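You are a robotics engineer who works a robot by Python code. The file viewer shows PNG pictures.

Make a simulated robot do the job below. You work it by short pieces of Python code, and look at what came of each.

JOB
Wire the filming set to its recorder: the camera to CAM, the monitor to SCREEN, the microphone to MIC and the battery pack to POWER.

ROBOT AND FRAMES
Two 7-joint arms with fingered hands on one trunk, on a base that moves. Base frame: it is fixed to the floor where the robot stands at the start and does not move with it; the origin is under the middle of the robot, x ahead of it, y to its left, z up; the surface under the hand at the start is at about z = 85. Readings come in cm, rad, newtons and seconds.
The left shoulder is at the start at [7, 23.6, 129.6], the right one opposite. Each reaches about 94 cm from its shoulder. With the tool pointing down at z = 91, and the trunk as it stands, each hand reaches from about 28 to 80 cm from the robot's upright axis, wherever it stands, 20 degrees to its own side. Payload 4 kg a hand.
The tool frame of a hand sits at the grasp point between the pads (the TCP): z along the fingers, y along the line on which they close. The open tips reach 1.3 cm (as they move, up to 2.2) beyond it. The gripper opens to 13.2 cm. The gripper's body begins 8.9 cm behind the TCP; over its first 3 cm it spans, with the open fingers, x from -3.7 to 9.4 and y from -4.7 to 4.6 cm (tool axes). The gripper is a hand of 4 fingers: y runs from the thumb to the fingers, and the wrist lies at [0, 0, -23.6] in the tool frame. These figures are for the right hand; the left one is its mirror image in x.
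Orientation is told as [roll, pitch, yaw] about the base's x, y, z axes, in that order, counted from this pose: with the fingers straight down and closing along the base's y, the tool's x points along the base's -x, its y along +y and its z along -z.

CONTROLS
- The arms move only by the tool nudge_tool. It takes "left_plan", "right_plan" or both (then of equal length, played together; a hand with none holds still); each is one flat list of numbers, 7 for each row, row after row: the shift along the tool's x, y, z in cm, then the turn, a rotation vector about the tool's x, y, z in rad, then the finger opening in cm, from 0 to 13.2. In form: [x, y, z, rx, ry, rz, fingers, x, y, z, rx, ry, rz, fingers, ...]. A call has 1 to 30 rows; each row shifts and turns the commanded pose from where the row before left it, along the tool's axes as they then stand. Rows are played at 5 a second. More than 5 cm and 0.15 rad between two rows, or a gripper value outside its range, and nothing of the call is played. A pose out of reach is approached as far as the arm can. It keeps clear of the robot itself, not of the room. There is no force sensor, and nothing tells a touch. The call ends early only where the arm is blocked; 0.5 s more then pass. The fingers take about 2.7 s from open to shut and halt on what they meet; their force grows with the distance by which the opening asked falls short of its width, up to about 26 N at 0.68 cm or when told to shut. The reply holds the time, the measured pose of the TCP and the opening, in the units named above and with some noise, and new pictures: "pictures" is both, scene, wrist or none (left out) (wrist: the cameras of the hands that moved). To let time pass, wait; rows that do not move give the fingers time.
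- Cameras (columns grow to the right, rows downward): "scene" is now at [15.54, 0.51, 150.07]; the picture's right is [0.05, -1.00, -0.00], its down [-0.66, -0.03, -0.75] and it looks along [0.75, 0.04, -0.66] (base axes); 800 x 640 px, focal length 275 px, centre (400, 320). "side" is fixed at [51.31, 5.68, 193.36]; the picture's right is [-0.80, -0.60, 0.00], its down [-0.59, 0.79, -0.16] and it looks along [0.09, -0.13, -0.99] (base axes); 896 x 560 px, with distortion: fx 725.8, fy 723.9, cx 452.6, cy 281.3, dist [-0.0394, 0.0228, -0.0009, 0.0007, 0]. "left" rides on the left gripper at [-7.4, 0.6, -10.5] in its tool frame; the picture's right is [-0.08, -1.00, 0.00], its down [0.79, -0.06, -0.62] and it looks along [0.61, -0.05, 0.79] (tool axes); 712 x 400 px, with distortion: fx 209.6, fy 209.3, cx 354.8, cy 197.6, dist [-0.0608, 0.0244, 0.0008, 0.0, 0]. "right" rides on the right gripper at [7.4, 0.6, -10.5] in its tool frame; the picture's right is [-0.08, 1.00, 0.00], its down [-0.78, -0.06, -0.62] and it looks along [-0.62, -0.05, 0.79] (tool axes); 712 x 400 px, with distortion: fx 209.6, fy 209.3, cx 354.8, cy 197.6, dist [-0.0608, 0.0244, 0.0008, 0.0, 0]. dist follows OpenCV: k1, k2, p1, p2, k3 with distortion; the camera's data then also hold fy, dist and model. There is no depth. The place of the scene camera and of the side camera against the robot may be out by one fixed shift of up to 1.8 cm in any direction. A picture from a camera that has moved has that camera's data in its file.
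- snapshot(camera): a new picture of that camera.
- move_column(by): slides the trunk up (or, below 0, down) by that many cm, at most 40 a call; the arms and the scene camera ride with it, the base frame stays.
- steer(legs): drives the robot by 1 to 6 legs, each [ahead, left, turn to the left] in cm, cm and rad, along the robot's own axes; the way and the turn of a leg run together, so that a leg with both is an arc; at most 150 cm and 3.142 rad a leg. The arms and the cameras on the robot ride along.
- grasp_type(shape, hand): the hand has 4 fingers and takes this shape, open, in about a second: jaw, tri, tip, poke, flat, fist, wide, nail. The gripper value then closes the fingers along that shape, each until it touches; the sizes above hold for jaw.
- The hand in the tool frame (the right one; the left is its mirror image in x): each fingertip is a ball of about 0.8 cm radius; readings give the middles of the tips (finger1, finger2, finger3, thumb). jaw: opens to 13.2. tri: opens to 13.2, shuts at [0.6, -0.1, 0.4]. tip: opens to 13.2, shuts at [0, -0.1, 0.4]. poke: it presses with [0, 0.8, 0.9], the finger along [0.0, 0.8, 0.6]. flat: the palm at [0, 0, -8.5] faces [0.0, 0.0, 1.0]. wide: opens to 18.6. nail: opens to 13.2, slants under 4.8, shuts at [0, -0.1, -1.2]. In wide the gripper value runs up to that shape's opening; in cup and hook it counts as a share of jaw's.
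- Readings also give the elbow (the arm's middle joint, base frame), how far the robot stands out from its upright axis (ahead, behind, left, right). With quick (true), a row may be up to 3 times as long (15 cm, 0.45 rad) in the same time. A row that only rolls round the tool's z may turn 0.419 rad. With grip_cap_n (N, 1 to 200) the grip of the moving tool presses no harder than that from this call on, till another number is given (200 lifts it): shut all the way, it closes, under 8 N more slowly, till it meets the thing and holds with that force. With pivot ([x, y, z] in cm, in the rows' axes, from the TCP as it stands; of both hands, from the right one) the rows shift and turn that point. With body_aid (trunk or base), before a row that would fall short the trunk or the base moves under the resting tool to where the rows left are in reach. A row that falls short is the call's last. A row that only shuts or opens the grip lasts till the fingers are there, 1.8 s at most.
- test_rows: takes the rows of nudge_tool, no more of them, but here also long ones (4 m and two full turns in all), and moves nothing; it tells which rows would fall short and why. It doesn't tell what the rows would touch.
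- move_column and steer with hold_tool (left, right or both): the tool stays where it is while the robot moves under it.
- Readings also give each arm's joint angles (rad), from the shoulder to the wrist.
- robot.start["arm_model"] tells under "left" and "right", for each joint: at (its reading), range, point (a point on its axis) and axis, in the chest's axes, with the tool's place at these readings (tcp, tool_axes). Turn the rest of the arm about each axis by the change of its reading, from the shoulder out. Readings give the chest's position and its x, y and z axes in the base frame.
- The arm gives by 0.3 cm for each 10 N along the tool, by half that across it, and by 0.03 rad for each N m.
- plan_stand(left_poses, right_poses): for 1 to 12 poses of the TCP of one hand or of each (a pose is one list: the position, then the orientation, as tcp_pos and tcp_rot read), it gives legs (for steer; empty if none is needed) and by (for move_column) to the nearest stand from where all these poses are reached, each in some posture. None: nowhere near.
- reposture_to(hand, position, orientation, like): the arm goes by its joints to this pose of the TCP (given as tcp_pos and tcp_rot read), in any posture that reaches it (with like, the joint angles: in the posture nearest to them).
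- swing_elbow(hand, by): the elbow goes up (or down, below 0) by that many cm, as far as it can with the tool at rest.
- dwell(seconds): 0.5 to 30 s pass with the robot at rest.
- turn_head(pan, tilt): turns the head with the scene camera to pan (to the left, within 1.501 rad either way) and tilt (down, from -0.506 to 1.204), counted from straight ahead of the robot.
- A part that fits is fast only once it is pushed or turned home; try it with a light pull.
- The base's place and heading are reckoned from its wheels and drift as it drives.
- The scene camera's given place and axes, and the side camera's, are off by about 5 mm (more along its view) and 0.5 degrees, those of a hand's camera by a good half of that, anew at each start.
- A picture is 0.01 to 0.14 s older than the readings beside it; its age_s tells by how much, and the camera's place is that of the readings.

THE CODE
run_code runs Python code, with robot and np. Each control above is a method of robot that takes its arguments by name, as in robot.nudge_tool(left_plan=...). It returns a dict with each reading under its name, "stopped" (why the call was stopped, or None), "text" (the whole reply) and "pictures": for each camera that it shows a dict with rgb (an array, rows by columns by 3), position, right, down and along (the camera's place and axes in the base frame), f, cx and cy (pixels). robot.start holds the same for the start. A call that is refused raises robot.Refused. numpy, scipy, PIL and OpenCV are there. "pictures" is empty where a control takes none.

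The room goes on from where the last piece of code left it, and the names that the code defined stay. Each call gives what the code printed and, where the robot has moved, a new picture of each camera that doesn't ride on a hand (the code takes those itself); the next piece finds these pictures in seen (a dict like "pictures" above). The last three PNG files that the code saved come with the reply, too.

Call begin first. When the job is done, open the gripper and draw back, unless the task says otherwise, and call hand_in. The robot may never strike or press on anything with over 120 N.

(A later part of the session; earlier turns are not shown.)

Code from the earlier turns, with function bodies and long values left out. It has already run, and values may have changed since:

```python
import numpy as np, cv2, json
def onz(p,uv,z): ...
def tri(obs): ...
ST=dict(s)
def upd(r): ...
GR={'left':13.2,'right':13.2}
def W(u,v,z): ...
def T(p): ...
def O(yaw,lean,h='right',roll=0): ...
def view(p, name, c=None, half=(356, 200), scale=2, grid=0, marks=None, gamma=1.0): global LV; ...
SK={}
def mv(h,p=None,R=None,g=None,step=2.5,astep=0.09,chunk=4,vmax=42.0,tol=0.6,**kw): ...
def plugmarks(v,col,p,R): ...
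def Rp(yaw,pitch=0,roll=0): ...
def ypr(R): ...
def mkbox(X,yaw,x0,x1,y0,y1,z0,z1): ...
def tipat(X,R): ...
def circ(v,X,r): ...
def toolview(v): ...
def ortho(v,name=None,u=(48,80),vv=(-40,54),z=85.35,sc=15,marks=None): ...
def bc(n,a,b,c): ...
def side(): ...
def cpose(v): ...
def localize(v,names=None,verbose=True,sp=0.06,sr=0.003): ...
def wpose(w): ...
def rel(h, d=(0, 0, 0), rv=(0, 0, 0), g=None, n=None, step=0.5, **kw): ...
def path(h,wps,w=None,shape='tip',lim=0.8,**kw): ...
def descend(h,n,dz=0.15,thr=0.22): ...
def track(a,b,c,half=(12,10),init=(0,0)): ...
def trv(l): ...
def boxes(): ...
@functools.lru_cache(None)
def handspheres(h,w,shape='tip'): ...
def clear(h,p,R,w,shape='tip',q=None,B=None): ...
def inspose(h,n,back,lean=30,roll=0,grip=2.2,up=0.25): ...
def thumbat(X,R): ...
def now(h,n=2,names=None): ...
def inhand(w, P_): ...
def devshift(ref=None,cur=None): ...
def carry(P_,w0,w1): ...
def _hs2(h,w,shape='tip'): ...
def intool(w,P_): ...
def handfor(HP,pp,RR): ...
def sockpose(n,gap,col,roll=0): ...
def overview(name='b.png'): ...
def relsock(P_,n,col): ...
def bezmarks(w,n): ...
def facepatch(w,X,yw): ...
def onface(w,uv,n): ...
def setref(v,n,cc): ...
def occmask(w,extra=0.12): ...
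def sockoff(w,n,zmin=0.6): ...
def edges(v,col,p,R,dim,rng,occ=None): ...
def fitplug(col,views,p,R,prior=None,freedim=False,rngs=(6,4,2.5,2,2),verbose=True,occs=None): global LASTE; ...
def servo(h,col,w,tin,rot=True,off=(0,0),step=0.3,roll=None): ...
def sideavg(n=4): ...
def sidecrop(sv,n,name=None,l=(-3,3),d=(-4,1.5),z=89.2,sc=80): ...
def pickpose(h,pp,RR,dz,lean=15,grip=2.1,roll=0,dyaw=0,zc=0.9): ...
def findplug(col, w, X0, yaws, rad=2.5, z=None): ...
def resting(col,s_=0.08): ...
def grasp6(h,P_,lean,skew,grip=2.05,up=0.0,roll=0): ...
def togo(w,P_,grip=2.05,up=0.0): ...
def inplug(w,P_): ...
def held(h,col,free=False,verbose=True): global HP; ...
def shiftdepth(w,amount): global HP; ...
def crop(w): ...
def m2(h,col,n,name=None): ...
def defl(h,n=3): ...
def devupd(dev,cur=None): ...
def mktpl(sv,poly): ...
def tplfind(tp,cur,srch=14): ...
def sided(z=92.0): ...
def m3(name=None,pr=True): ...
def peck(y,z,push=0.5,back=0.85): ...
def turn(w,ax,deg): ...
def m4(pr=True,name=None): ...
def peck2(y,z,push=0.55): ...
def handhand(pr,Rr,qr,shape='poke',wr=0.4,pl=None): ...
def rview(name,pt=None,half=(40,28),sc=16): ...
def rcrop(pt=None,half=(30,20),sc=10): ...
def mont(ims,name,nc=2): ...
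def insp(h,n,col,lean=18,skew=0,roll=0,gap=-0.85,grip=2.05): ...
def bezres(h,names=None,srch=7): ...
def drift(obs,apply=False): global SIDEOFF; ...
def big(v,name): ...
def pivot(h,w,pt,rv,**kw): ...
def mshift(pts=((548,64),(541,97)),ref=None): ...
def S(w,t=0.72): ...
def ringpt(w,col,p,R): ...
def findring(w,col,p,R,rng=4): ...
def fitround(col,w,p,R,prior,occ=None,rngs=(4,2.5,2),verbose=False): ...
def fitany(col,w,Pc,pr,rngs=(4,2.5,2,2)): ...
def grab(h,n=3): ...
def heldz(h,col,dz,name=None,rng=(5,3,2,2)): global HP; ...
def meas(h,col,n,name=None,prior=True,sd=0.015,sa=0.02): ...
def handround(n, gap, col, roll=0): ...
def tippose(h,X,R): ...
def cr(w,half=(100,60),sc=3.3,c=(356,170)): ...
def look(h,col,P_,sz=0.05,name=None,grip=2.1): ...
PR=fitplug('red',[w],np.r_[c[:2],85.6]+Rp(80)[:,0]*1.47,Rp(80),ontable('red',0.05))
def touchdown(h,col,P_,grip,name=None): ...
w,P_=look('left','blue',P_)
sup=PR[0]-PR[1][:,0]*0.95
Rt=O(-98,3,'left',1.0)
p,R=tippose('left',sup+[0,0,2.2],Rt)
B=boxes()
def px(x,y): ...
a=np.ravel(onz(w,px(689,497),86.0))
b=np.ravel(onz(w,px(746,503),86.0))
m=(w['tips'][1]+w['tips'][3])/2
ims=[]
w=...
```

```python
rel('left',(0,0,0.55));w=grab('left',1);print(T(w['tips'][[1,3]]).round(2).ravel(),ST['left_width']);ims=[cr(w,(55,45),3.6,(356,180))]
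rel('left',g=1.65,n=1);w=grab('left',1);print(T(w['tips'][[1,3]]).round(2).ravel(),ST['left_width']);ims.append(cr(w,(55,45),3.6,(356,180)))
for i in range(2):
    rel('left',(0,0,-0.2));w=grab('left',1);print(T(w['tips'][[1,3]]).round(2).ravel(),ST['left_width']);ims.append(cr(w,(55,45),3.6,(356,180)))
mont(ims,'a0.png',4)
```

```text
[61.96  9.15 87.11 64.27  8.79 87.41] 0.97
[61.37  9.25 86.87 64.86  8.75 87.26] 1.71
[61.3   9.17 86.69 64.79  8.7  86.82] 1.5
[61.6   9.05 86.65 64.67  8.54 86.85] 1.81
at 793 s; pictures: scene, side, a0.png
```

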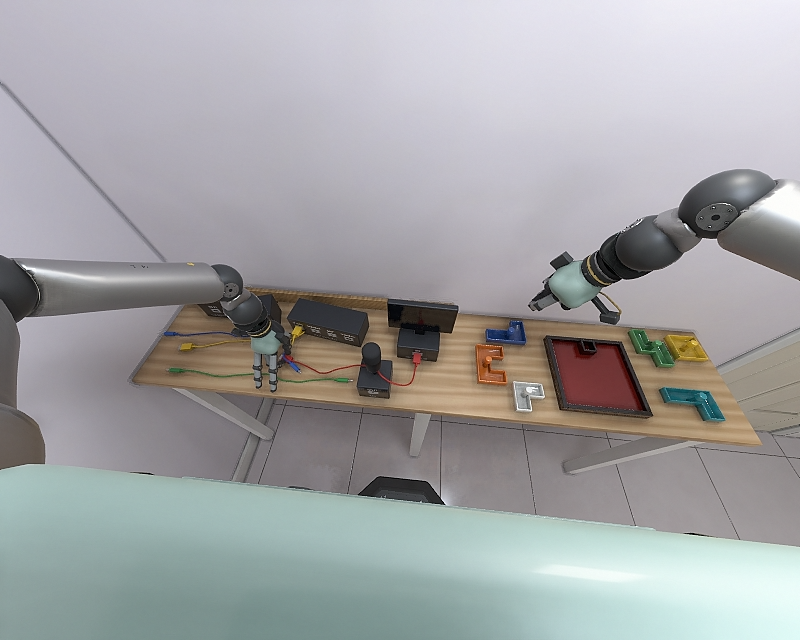

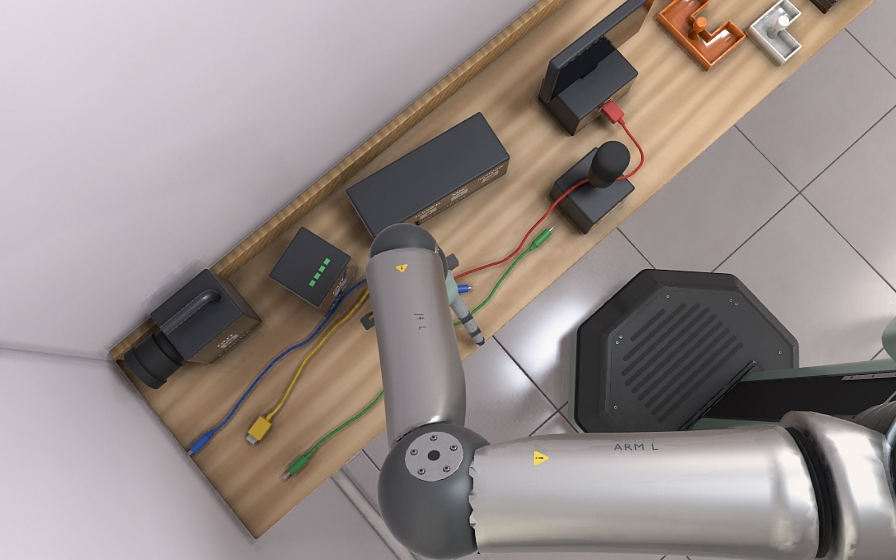

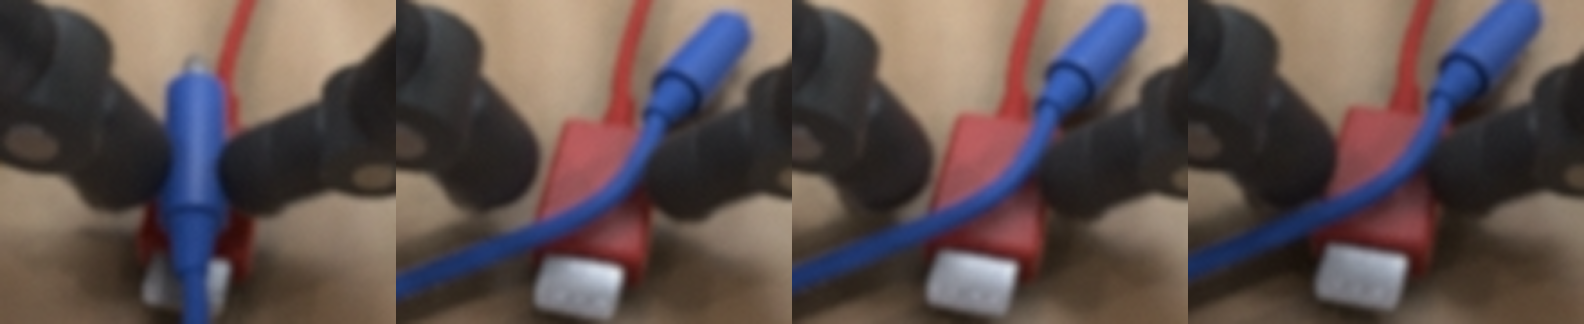

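```python
rel('left',g=2.4,n=1,grip_cap_n=20);rel('left',(0,0,3.0),step=.6);wa=grab('left');big(wa,'a0.png')
p,R=W(62,2,93),O(-60,20,'left')
if path('left',[(p,R)],2.4): mv('left',p,R)
wb=grab('left');big(wb,'a1.png');overview('a2.png')
```

```text
clear left [] jmargin 0.48
every row is in reach
at 800 s; pictures: scene, side, a0.png, a1.png, a2.png
```

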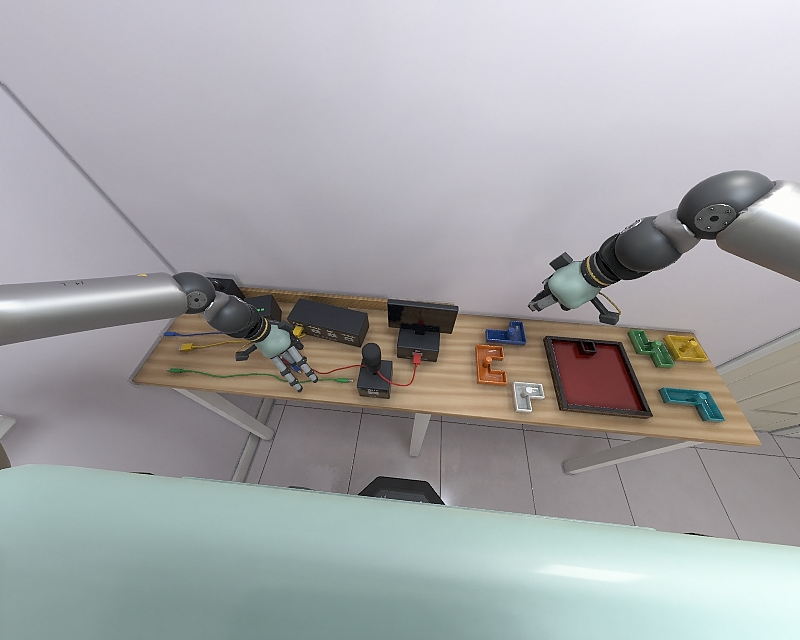

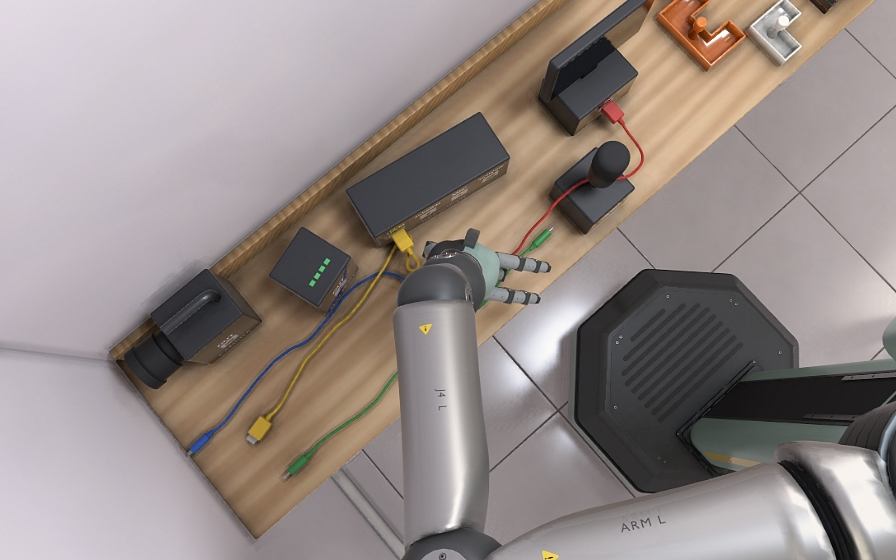

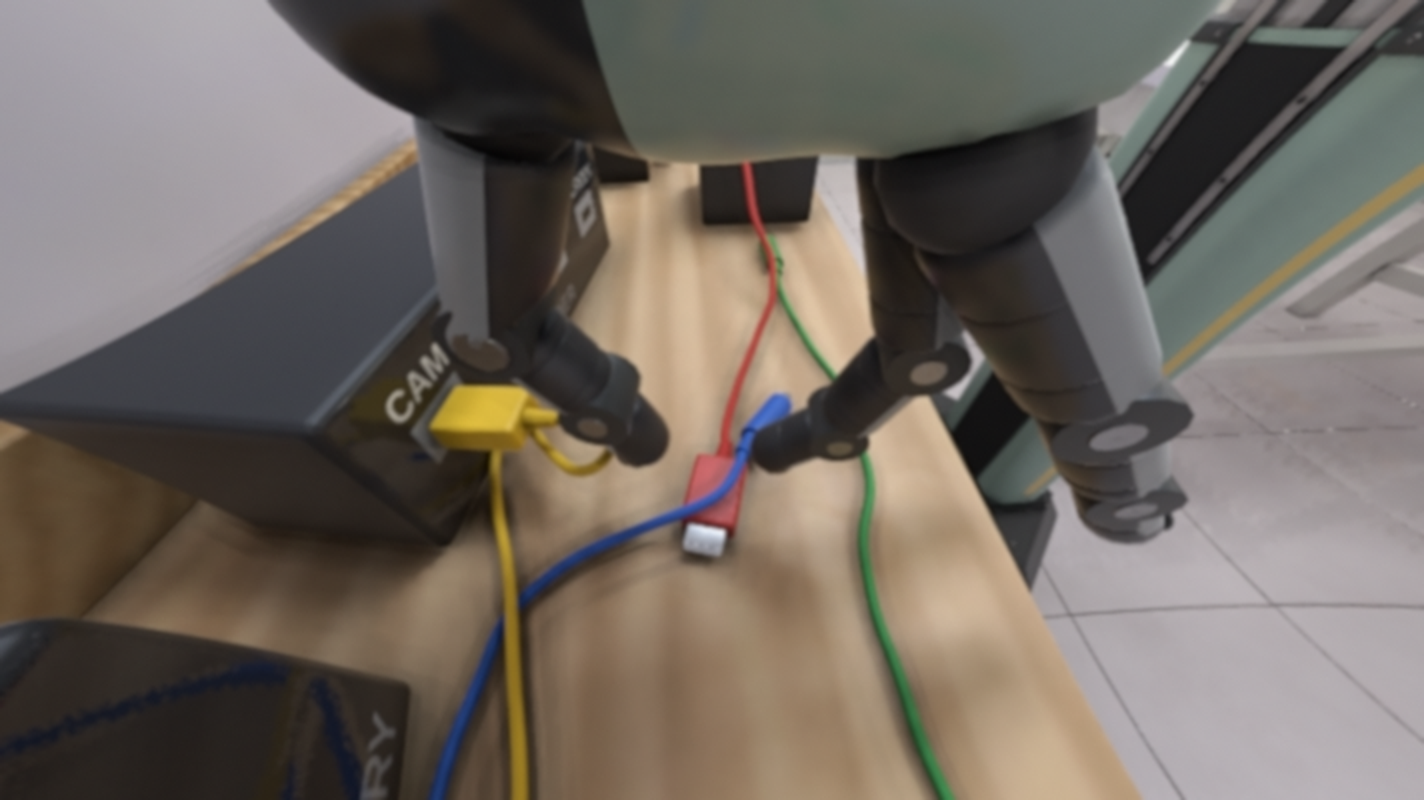

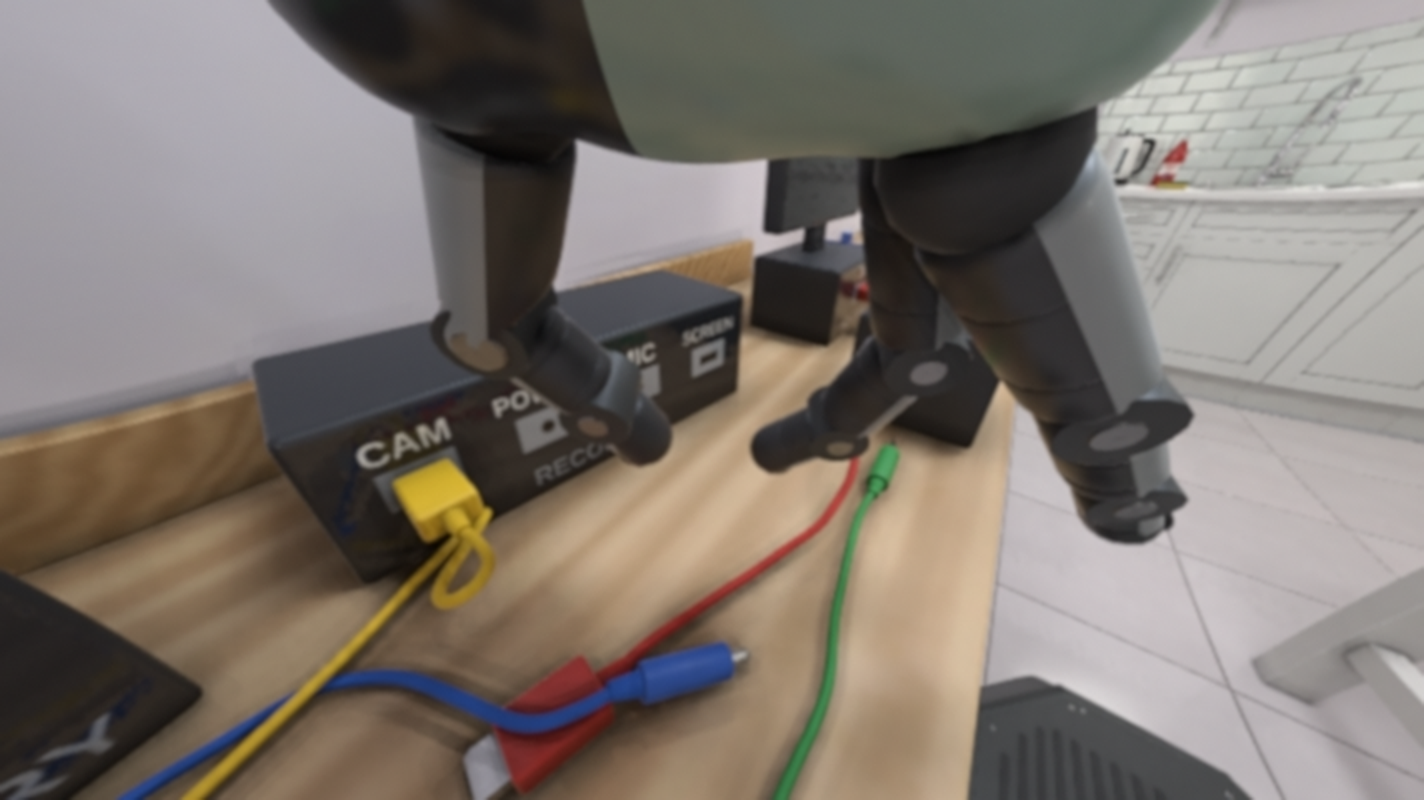

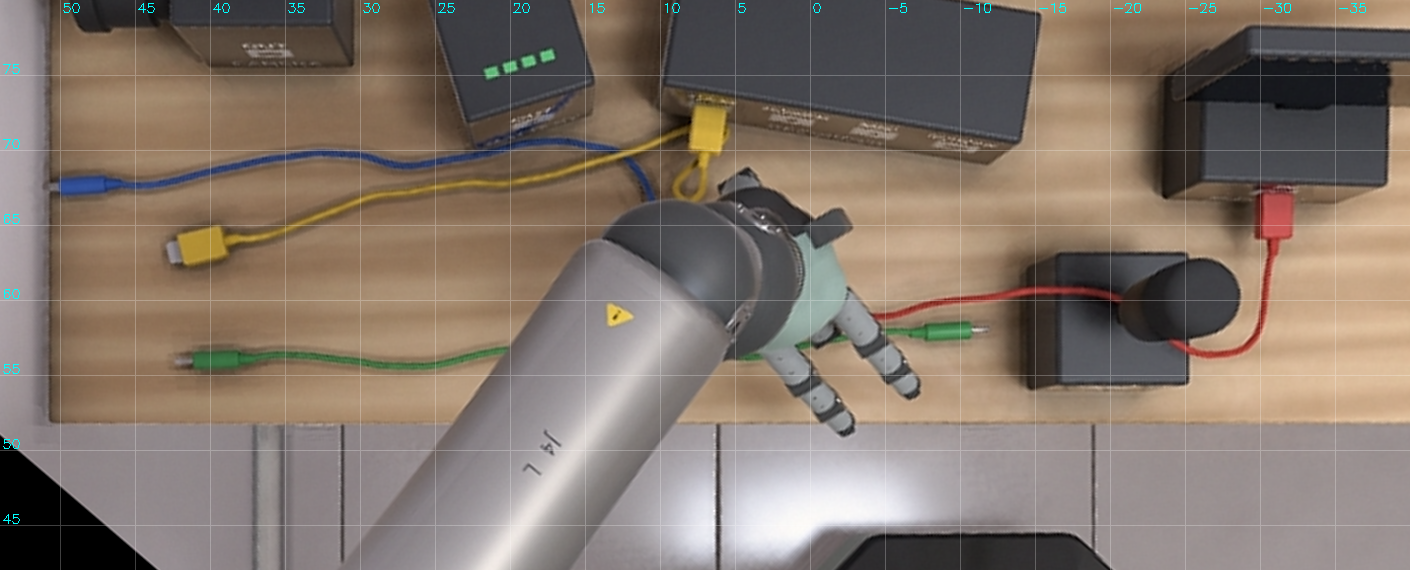

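```python
a=tri([(wa,px(781,402)),(wb,px(728,660))]);b=tri([(wa,px(750,437)),(wb,px(642,683))]);print(a,b)
a=np.ravel(a[0] if isinstance(a,tuple) else a);b=np.ravel(b[0] if isinstance(b,tuple) else b);print(T(a),T(b),np.linalg.norm(a-b))
d=T(a-b);P0=(a,Rp(np.degrees(np.arctan2(d[1],d[0])),np.degrees(np.arcsin(d[2]/np.linalg.norm(d)))))
PB=fitplug('blue',[wa,wb],*P0,occs=[occmask(wa),None]);print(T(PB[0]),ypr(PB[1]))
i1=view(wa,None,(712-765//2,400-420//2),(40,30),8,20,marks=plugmarks(wa,'blue',*PB));i2=view(wb,None,(712-690//2,400-670//2),(40,30),8,20,marks=plugmarks(wb,'blue',*PB))
mont([np.array(i1),np.array(i2)],'a0.png')
```

```text
(array([59.333, -8.709, 85.724]), [array([-0.804, -0.919]), array([0.201, 1.842])]) (array([61.509, -6.767, 86.319]), [array([-1.262, -1.419]), array([0.078, 2.844])])
[59.812  4.34  85.724] [61.515  6.706 86.319] 2.9761552093169246
blue n [47, 117] rms px 0.40 bias 0.12 sd [0.017 0.021 0.046] [20.5  1.7  0.8] 
[59.784  4.414 85.62 ] [-124.907  -11.836   -0.505]
at 800 s; pictures: a0.png
```

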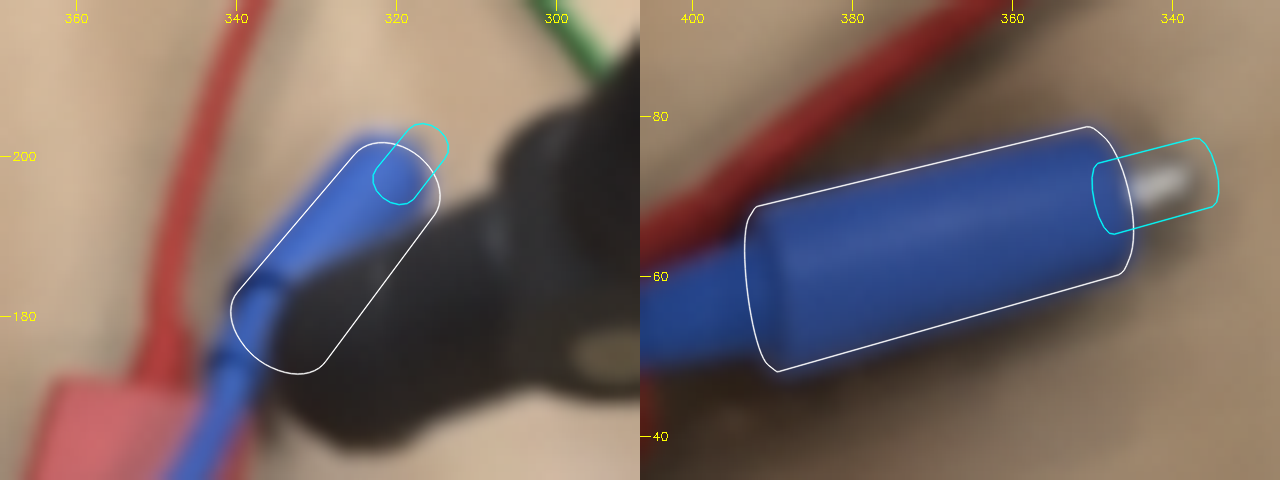

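```python
p,R=grasp6('left',PB,22,-11,grip=2.0,up=0.05,roll=1.0);print(sorted([(round(float(x),2),k) for k,x in clear('left',p,R,1.6,B=B).items() if x<1.5]),ypr(R))
wps=[(W(61.5,5,93),O(-110,12,'left')),(p+W(0,0,4),R),(p+[0,0,1.8],R)]
if path('left',wps,1.6):
    GR['left']=1.7
    for a,b in wps: mv('left',a,b)
w=grab('left')
nose=lambda p,R:np.r_[((p-R[:,2]*0.57)[2]-85.03)/0.04]
def lookp(h,col,P_,name=None,grip=2.0,pr=None):
    w=grab(h,2);P_=fitany(col,w,P_,pr or nose,(6,4,2.5,2));print('plug',T(P_[0]).round(2),ypr(P_[1]).round(1),'tips z',w['tips'][:,2].round(2),'w',ST[h+'_width'],end=' ');togo(w,P_,grip);inplug(w,P_)
    if name: view(w,name,(356,185),(100,65),6,20,marks=plugmarks(w,col,*P_))
    return w,P_
w,P_=lookp('left','blue',PB,'a0.png')
```

```text
[(0.23, ('thtip', 'table')), (0.33, ('f2tip', 'table')), (1.46, ('th', 'table'))] [-135.456   10.47   178.222]
clear left [] jmargin 0.37
every row is in reach
plug [59.95  3.98 85.59] [-123.9  -11.9   -0.3] tips z [89.47 87.93 90.13 87.94] w 1.7 to go [ 0.01 -0.36 -1.93]
thumb, finger in plug frame [-2.35  1.44  1.91] [-3.01 -1.87  1.75]
at 806 s; pictures: scene, side, a0.png
```

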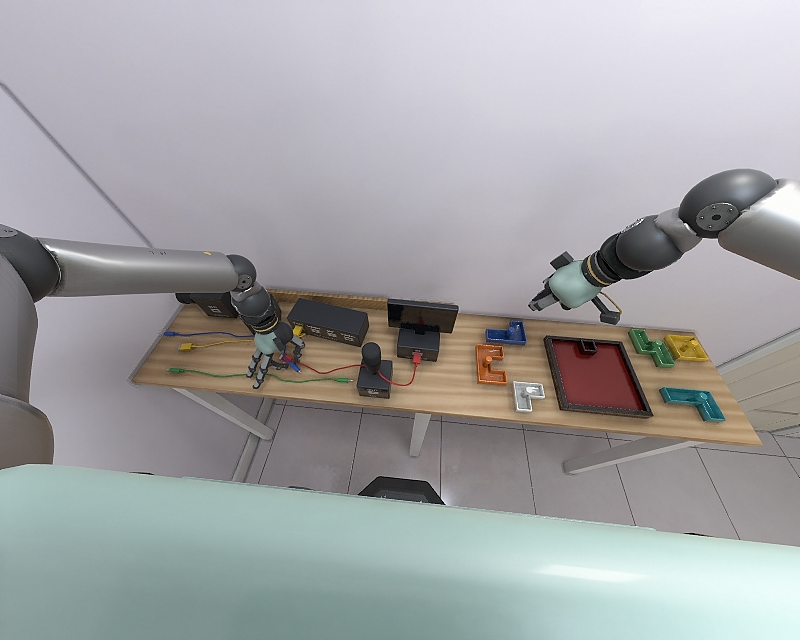

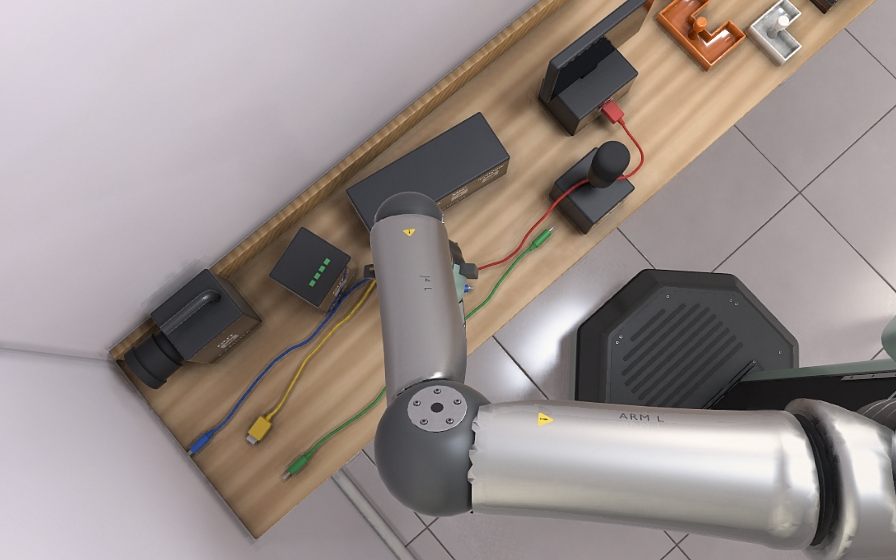

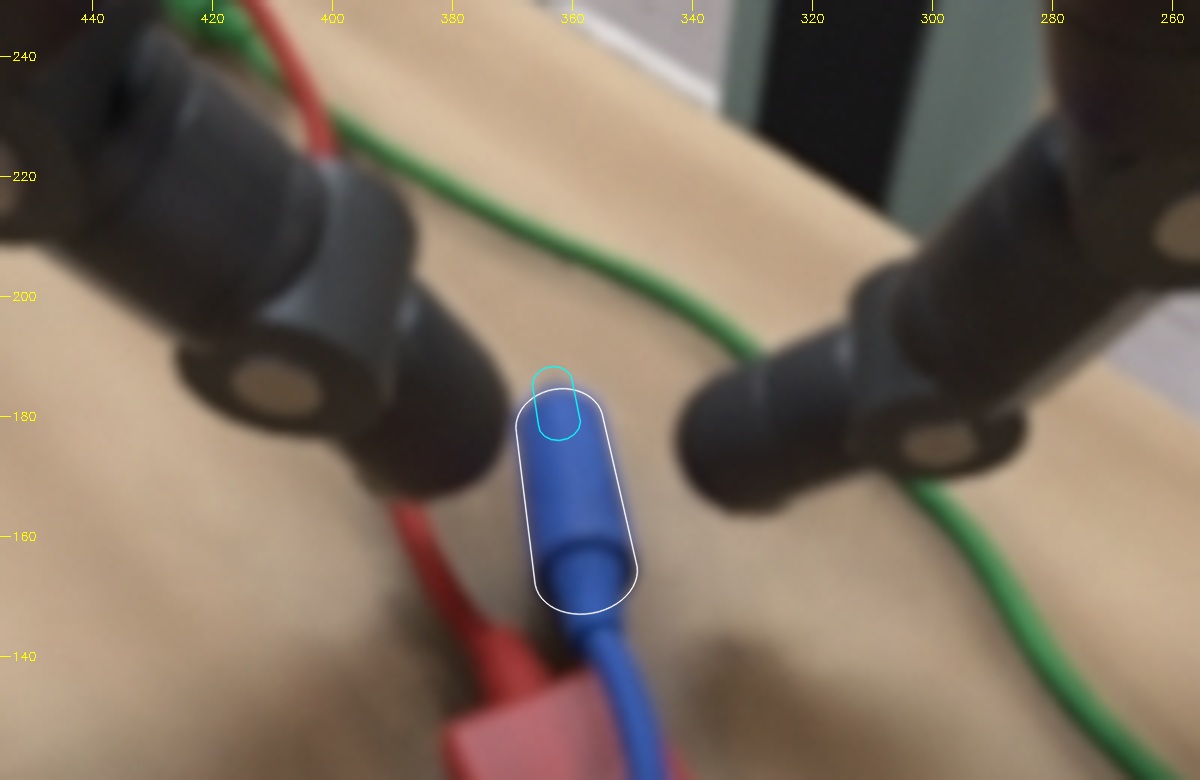

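```python
def cpx(x,y,c=(356,185),half=(100,65),sc=6): return (c[0]+half[0]-x/sc,c[1]+half[1]-y/sc)
for xy,z in [((410,510),85.3),((435,570),85.4),((475,635),85.55)]:
    q=np.ravel(onz(w,cpx(*xy),z));print(T(q).round(2),(P_[1].T@(q-P_[0])).round(2))
```

```text
[62.16  3.7  85.3 ] [-0.92  2.   -0.48]
[62.49  4.7  85.4 ] [-1.94  1.71 -0.59]
[62.72  5.81 85.55] [-2.99  1.28 -0.67]
at 806 s; pictures: none, as the robot has not moved
```

```python
def tg(w,P_,grip,lat,up):
    m=(w['tips'][1]+w['tips'][3])/2;return P_[0]+P_[1]@np.array([-grip,lat,up])-m
d=tg(w,P_,2.0,-0.12,0);d[2]=-1.0;rel('left',d,g=1.35)
w,P_=lookp('left','blue',P_)
d=tg(w,P_,2.0,-0.1,0);d[2]=-0.5;rel('left',d,step=.25)
w,P_=lookp('left','blue',P_,'a0.png')
d=tg(w,P_,2.0,-0.1,0);rel('left',d+[0,0,-0.08],step=.2)
w,P_=lookp('left','blue',P_,'a1.png')
```

```text
plug [59.85  3.99 85.59] [-123.7  -11.8   -0.2] tips z [88.31 86.96 89.3  87.05] w 1.35 to go [ 0.12 -0.19 -1.01]
thumb, finger in plug frame [-2.04  1.29  1.07] [-2.56 -1.71  0.86]
plug [59.86  4.04 85.58] [-124.2  -12.5   -0.4] tips z [87.81 86.48 88.79 86.48] w 1.23 to go [ 0.14 -0.07 -0.46]
thumb, finger in plug frame [-1.85  1.37  0.52] [-2.31 -1.68  0.39]
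plug [60.09  4.07 85.59] [-122.7  -14.     0. ] tips z [87.45 86.14 88.43 86.21] w 1.3 to go [ 0.23  0.13 -0.11]
thumb, finger in plug frame [-1.52  1.38  0.26] [-2.09 -1.63  0.06]
at 811 s; pictures: scene, side, a0.png, a1.png
```

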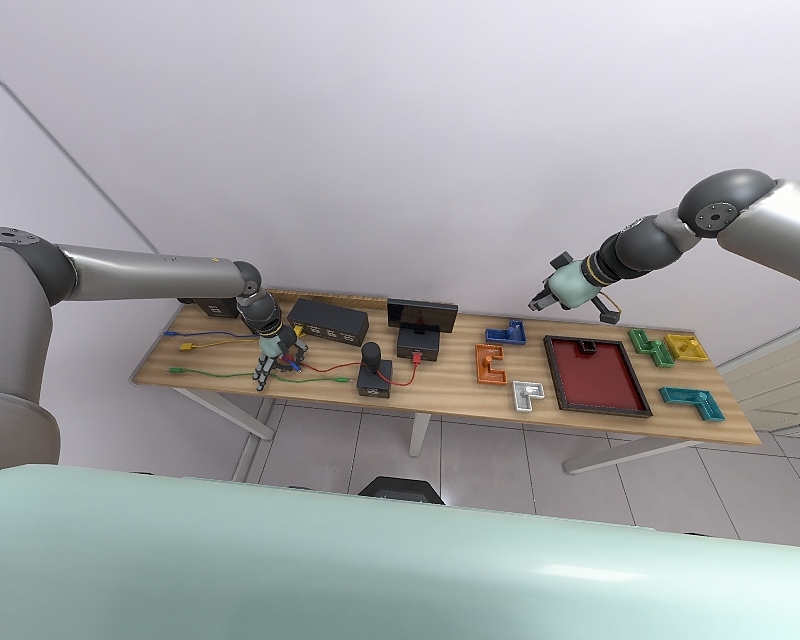

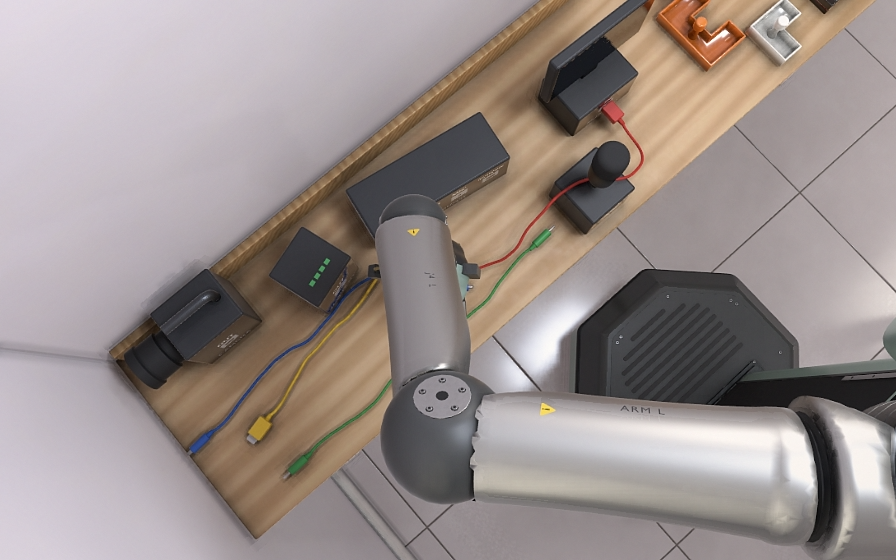

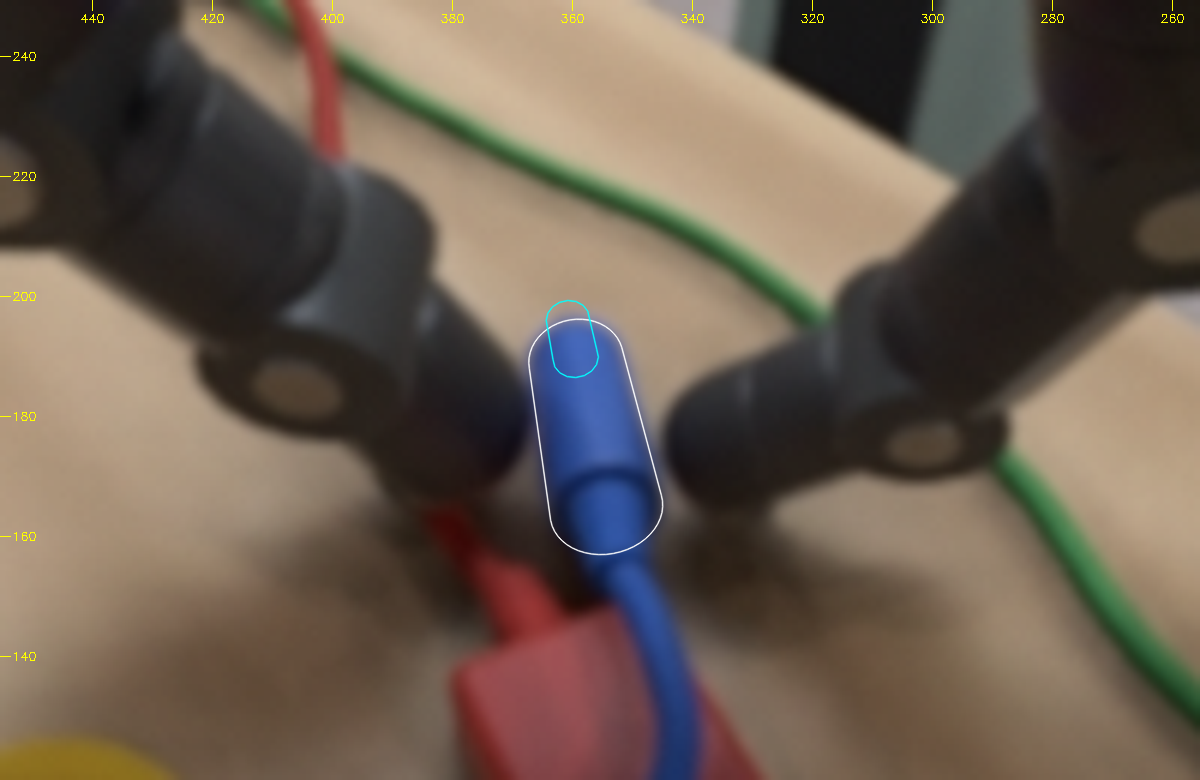

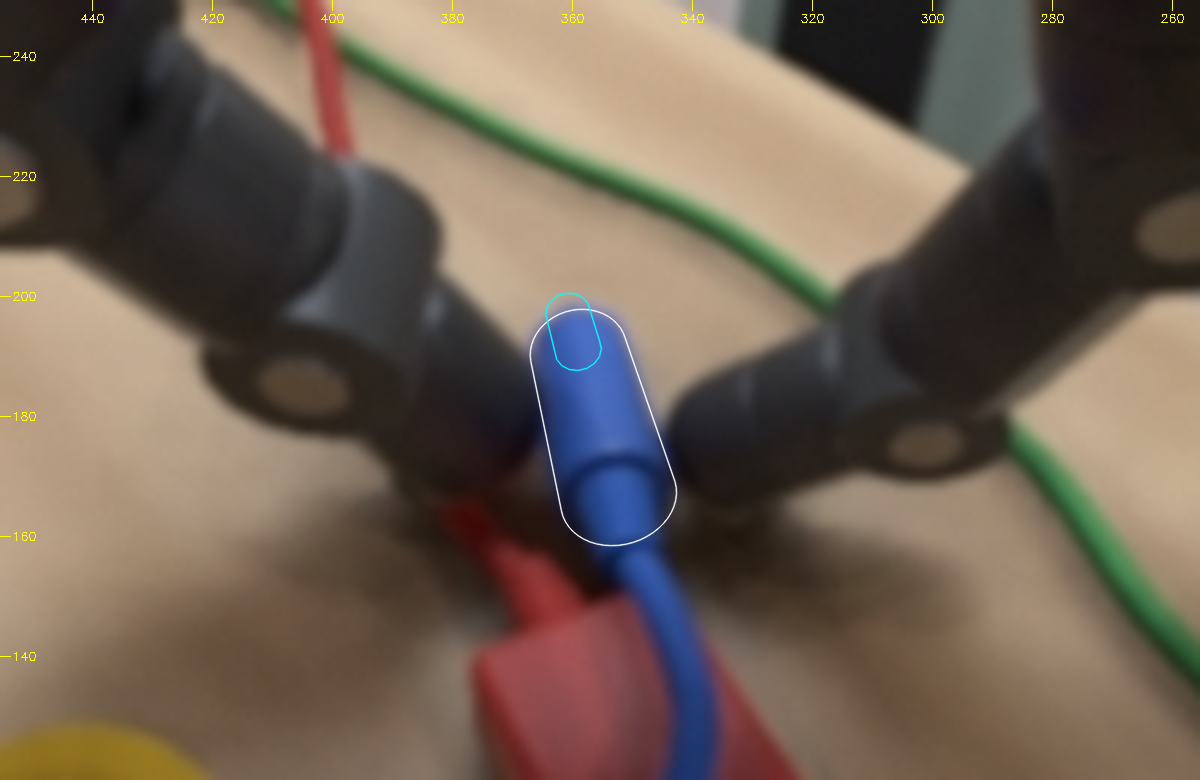

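```python
rel('left',W(0.1,0.1,-0.05))
rel('left',g=0.4,grip_cap_n=5,n=1);upd(robot.dwell(seconds=.6))
w,P_=lookp('left','blue',P_,'a0.png');HP=intool(w,P_);print(ST['left_fingertips'])
rel('left',(0,0,1.2),step=.3)
w=heldz('left','blue',0.15);print(ST['left_fingertips'])
for cap in (10,16,22):
    rel('left',g=0.3,grip_cap_n=cap,n=2);upd(robot.dwell(seconds=1));print(ST['left_width'],ST['left_fingertips'])
    if ST['left_width']<0.75: break
w=heldz('left','blue',0.15,'a1.png')
```

```text
plug [60.09  3.96 85.59] [-126.   -13.1   -0.8] tips z [86.71 86.1  87.04 86.3 ] w 1.12 to go [ 0.29  0.05 -0.16]
thumb, finger in plug frame [-1.72  1.03  0.35] [-1.94 -1.45  0.06]
[[-2.3, 9.22, -0.36], [0.1, 1.3, 0.52], [2.34, 8.21, 0.14], [0.01, -1.19, 0.24]]
plug [60.02  4.34 86.5 ] [-127.   -13.1   -1.3] w 1.07 thumb, finger in plug frame [-1.68  1.08  0.26] [-1.98 -1.41  0.04]
[[-2.3, 9.22, -0.36], [0.01, 1.23, 0.49], [2.34, 8.21, 0.14], [-0.01, -1.28, 0.32]]
0.86 [[-2.36, 8.39, 0.21], [-0.01, 1.09, 0.53], [2.32, 7.78, 0.38], [-0.01, -1.28, 0.32]]
0.83 [[-2.36, 8.39, 0.21], [-0.01, 1.09, 0.53], [2.32, 7.78, 0.38], [0.01, -1.21, 0.25]]
0.83 [[-2.36, 8.39, 0.21], [-0.01, 1.09, 0.53], [2.32, 7.78, 0.38], [-0.05, -1.13, 0.24]]
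plug [59.96  4.42 86.49] [-129.1  -13.4   -1.8] w 0.83 thumb, finger in plug frame [-1.77  0.98  0.31] [-1.88 -1.24 -0.01]
at 821 s; pictures: scene, side, a0.png, a1.png
```

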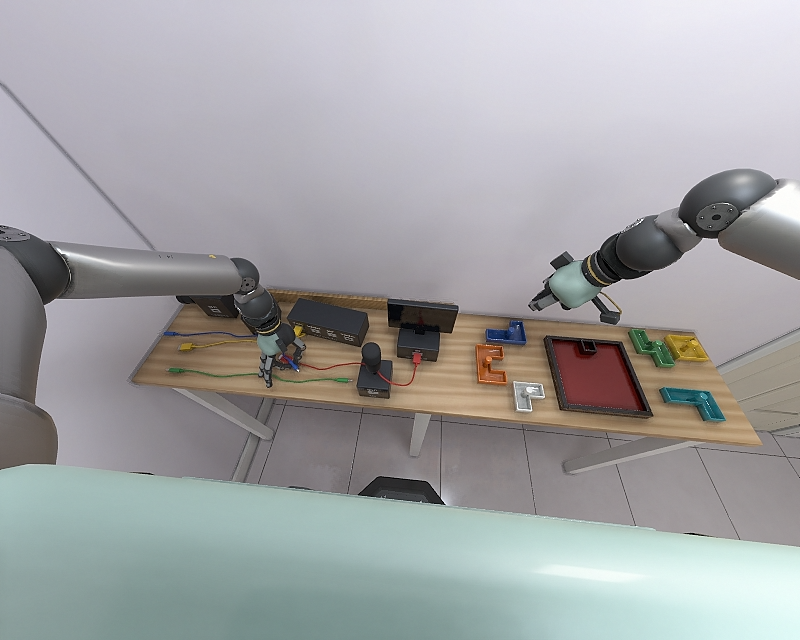

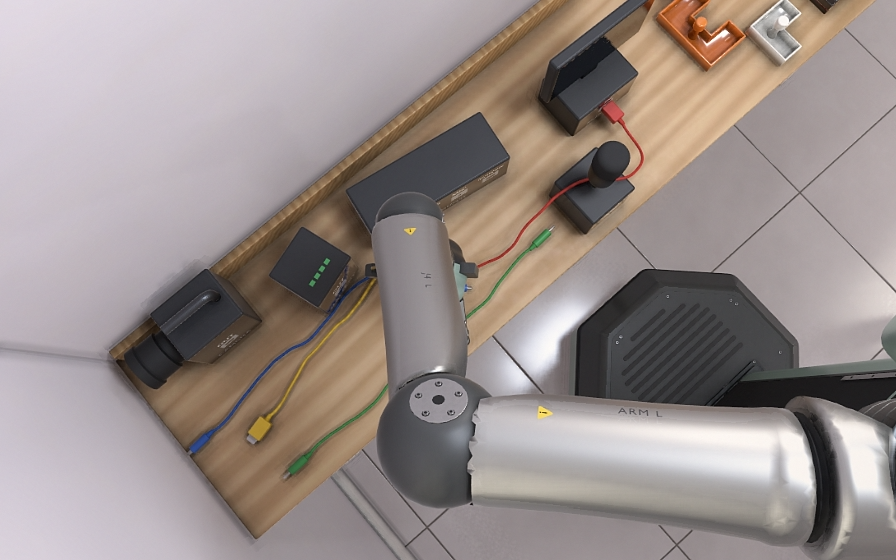

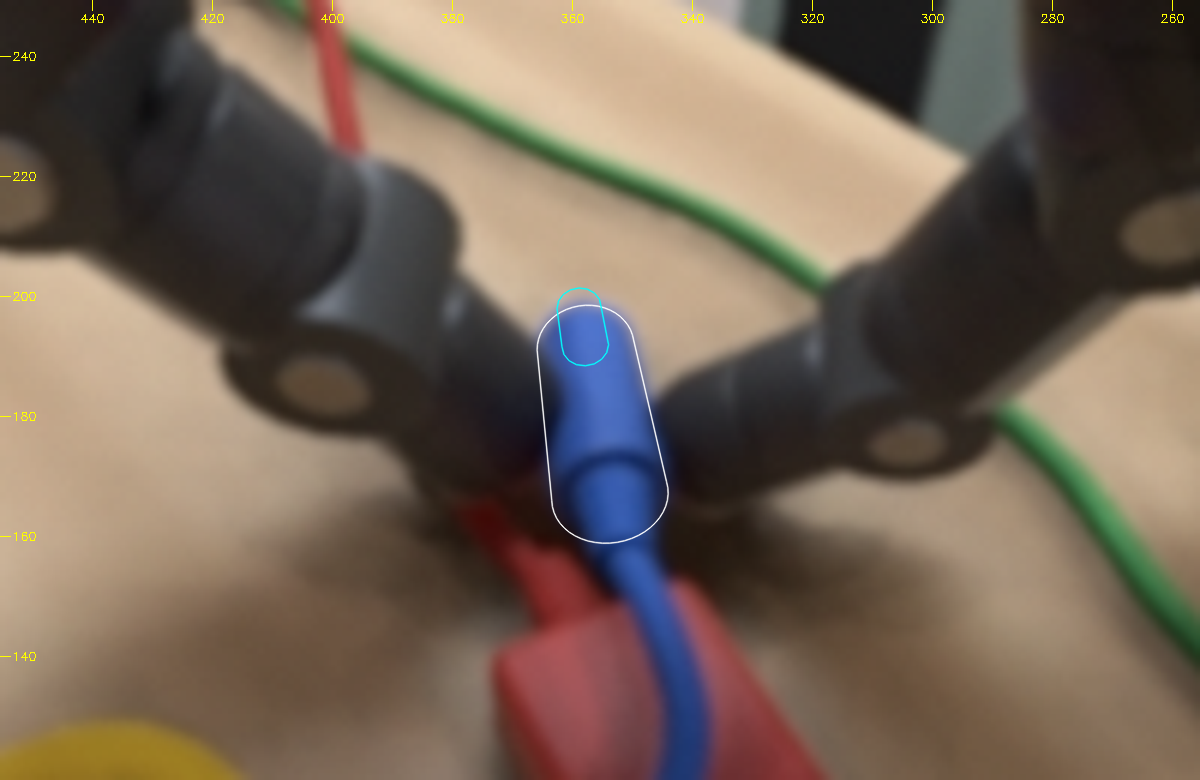

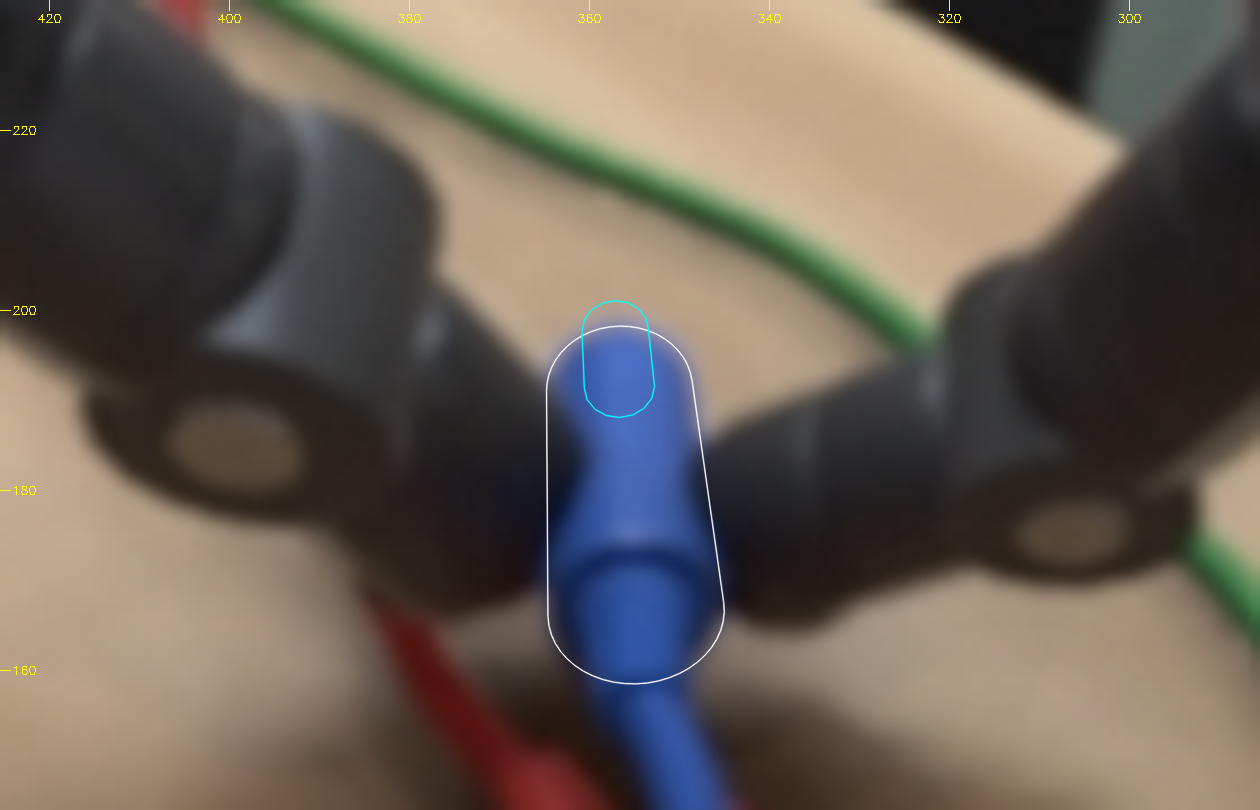

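```python
wps=[(W(62,4,91),O(-125,20,'left')),(W(64,-4.5,90.5),O(-100,22,'left'))]
if path('left',wps,0.9,'held'):
    for a,b in wps: mv('left',a,b,step=0.8)
w=heldz('left','blue',0.15);overview('a0.png')
pm,Rm=handround('POWER',1.3,'blue',-12);print(T(pm),ypr(Rm))
wps=[(W(64,-2,91),O(-60,22,'left')),(pm+W(-0.5,0,0.5),Rm)]
print(path('left',wps,0.9,'held'))
pe,Re=handround('POWER',-0.95,'blue',-12);print(sorted([(round(float(x),2),k) for k,x in clear('left',pe,Re,0.9,'held',B=B).items() if x<1.5]))
```

```text
clear left [] jmargin 0.38
every row is in reach
plug [63.94 -6.51 89.82] [-93.7  -0.6  -1.6] w 0.83 thumb, finger in plug frame [-1.81  1.    0.31] [-1.9  -1.21 -0.01]
[67.155  2.516 89.52 ] [-10.777  23.169 167.035]
clear left [] jmargin 0.61
every row is in reach
True
[(-0.28, ('f3', 'rec')), (0.07, ('th', 'camplug')), (0.32, ('thtip', 'camplug')), (0.67, ('th', 'camrel')), (0.91, ('thtip', 'rec')), (1.0, ('thtip', 'camrel')), (1.11, ('th', 'rec')), (1.21, ('f2tip', 'rec'))]
at 828 s; pictures: scene, side, a0.png
```

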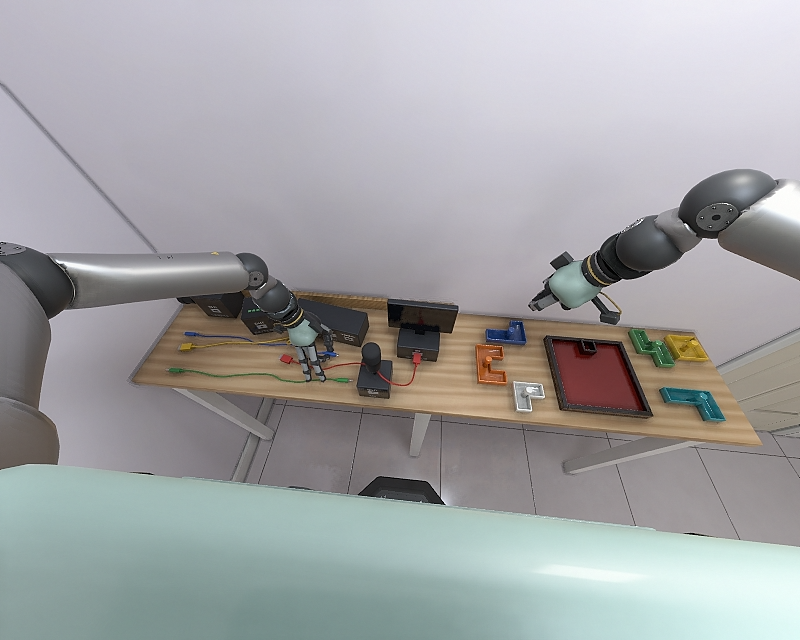

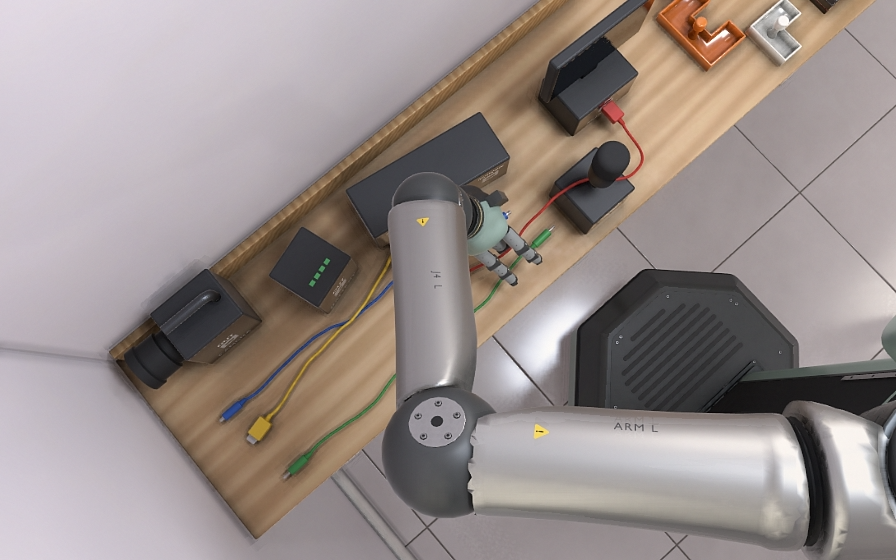

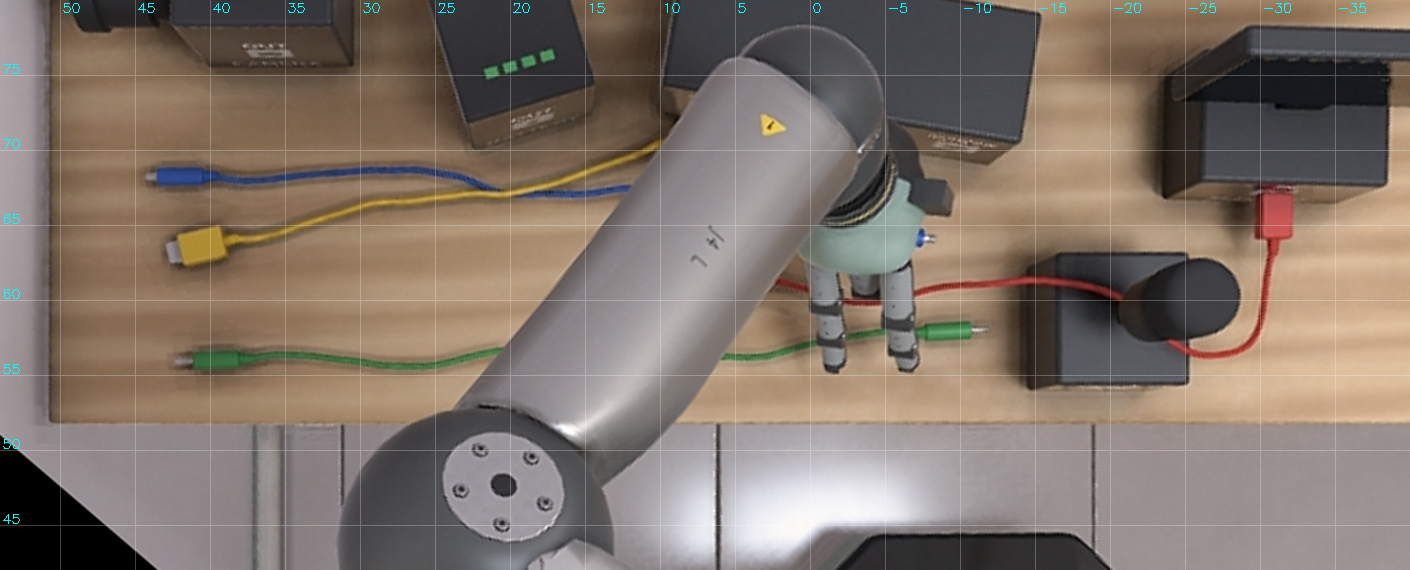

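```python
pm,Rm=handround('POWER',1.3,'blue',-9)
wps=[(W(64,-2,91),O(-60,22,'left')),(pm+W(-0.5,0,0.5),Rm)]
for a,b in wps: mv('left',a,b,step=0.8)
w=heldz('left','blue',0.15)
w=meas('left','blue','POWER','a0.png');big(w,'a1.png')
```

```text
plug [68.68  2.29 89.22] [ -9.8  -1.4 -10.9] w 0.83 thumb, finger in plug frame [-1.71  1.    0.31] [-1.8  -1.22 -0.01]
tip [-1.73 -0.12  0.2 ] s -1.34 ypr [ -0.2  -1.4 -10.9] | off [0.14 0.01] q 0.98 | in hand [-0.  0. -0.] [ 0.  -0.1  0. ] | tcp in -4.55 w 0.83
at 834 s; pictures: scene, side, a0.png, a1.png
```

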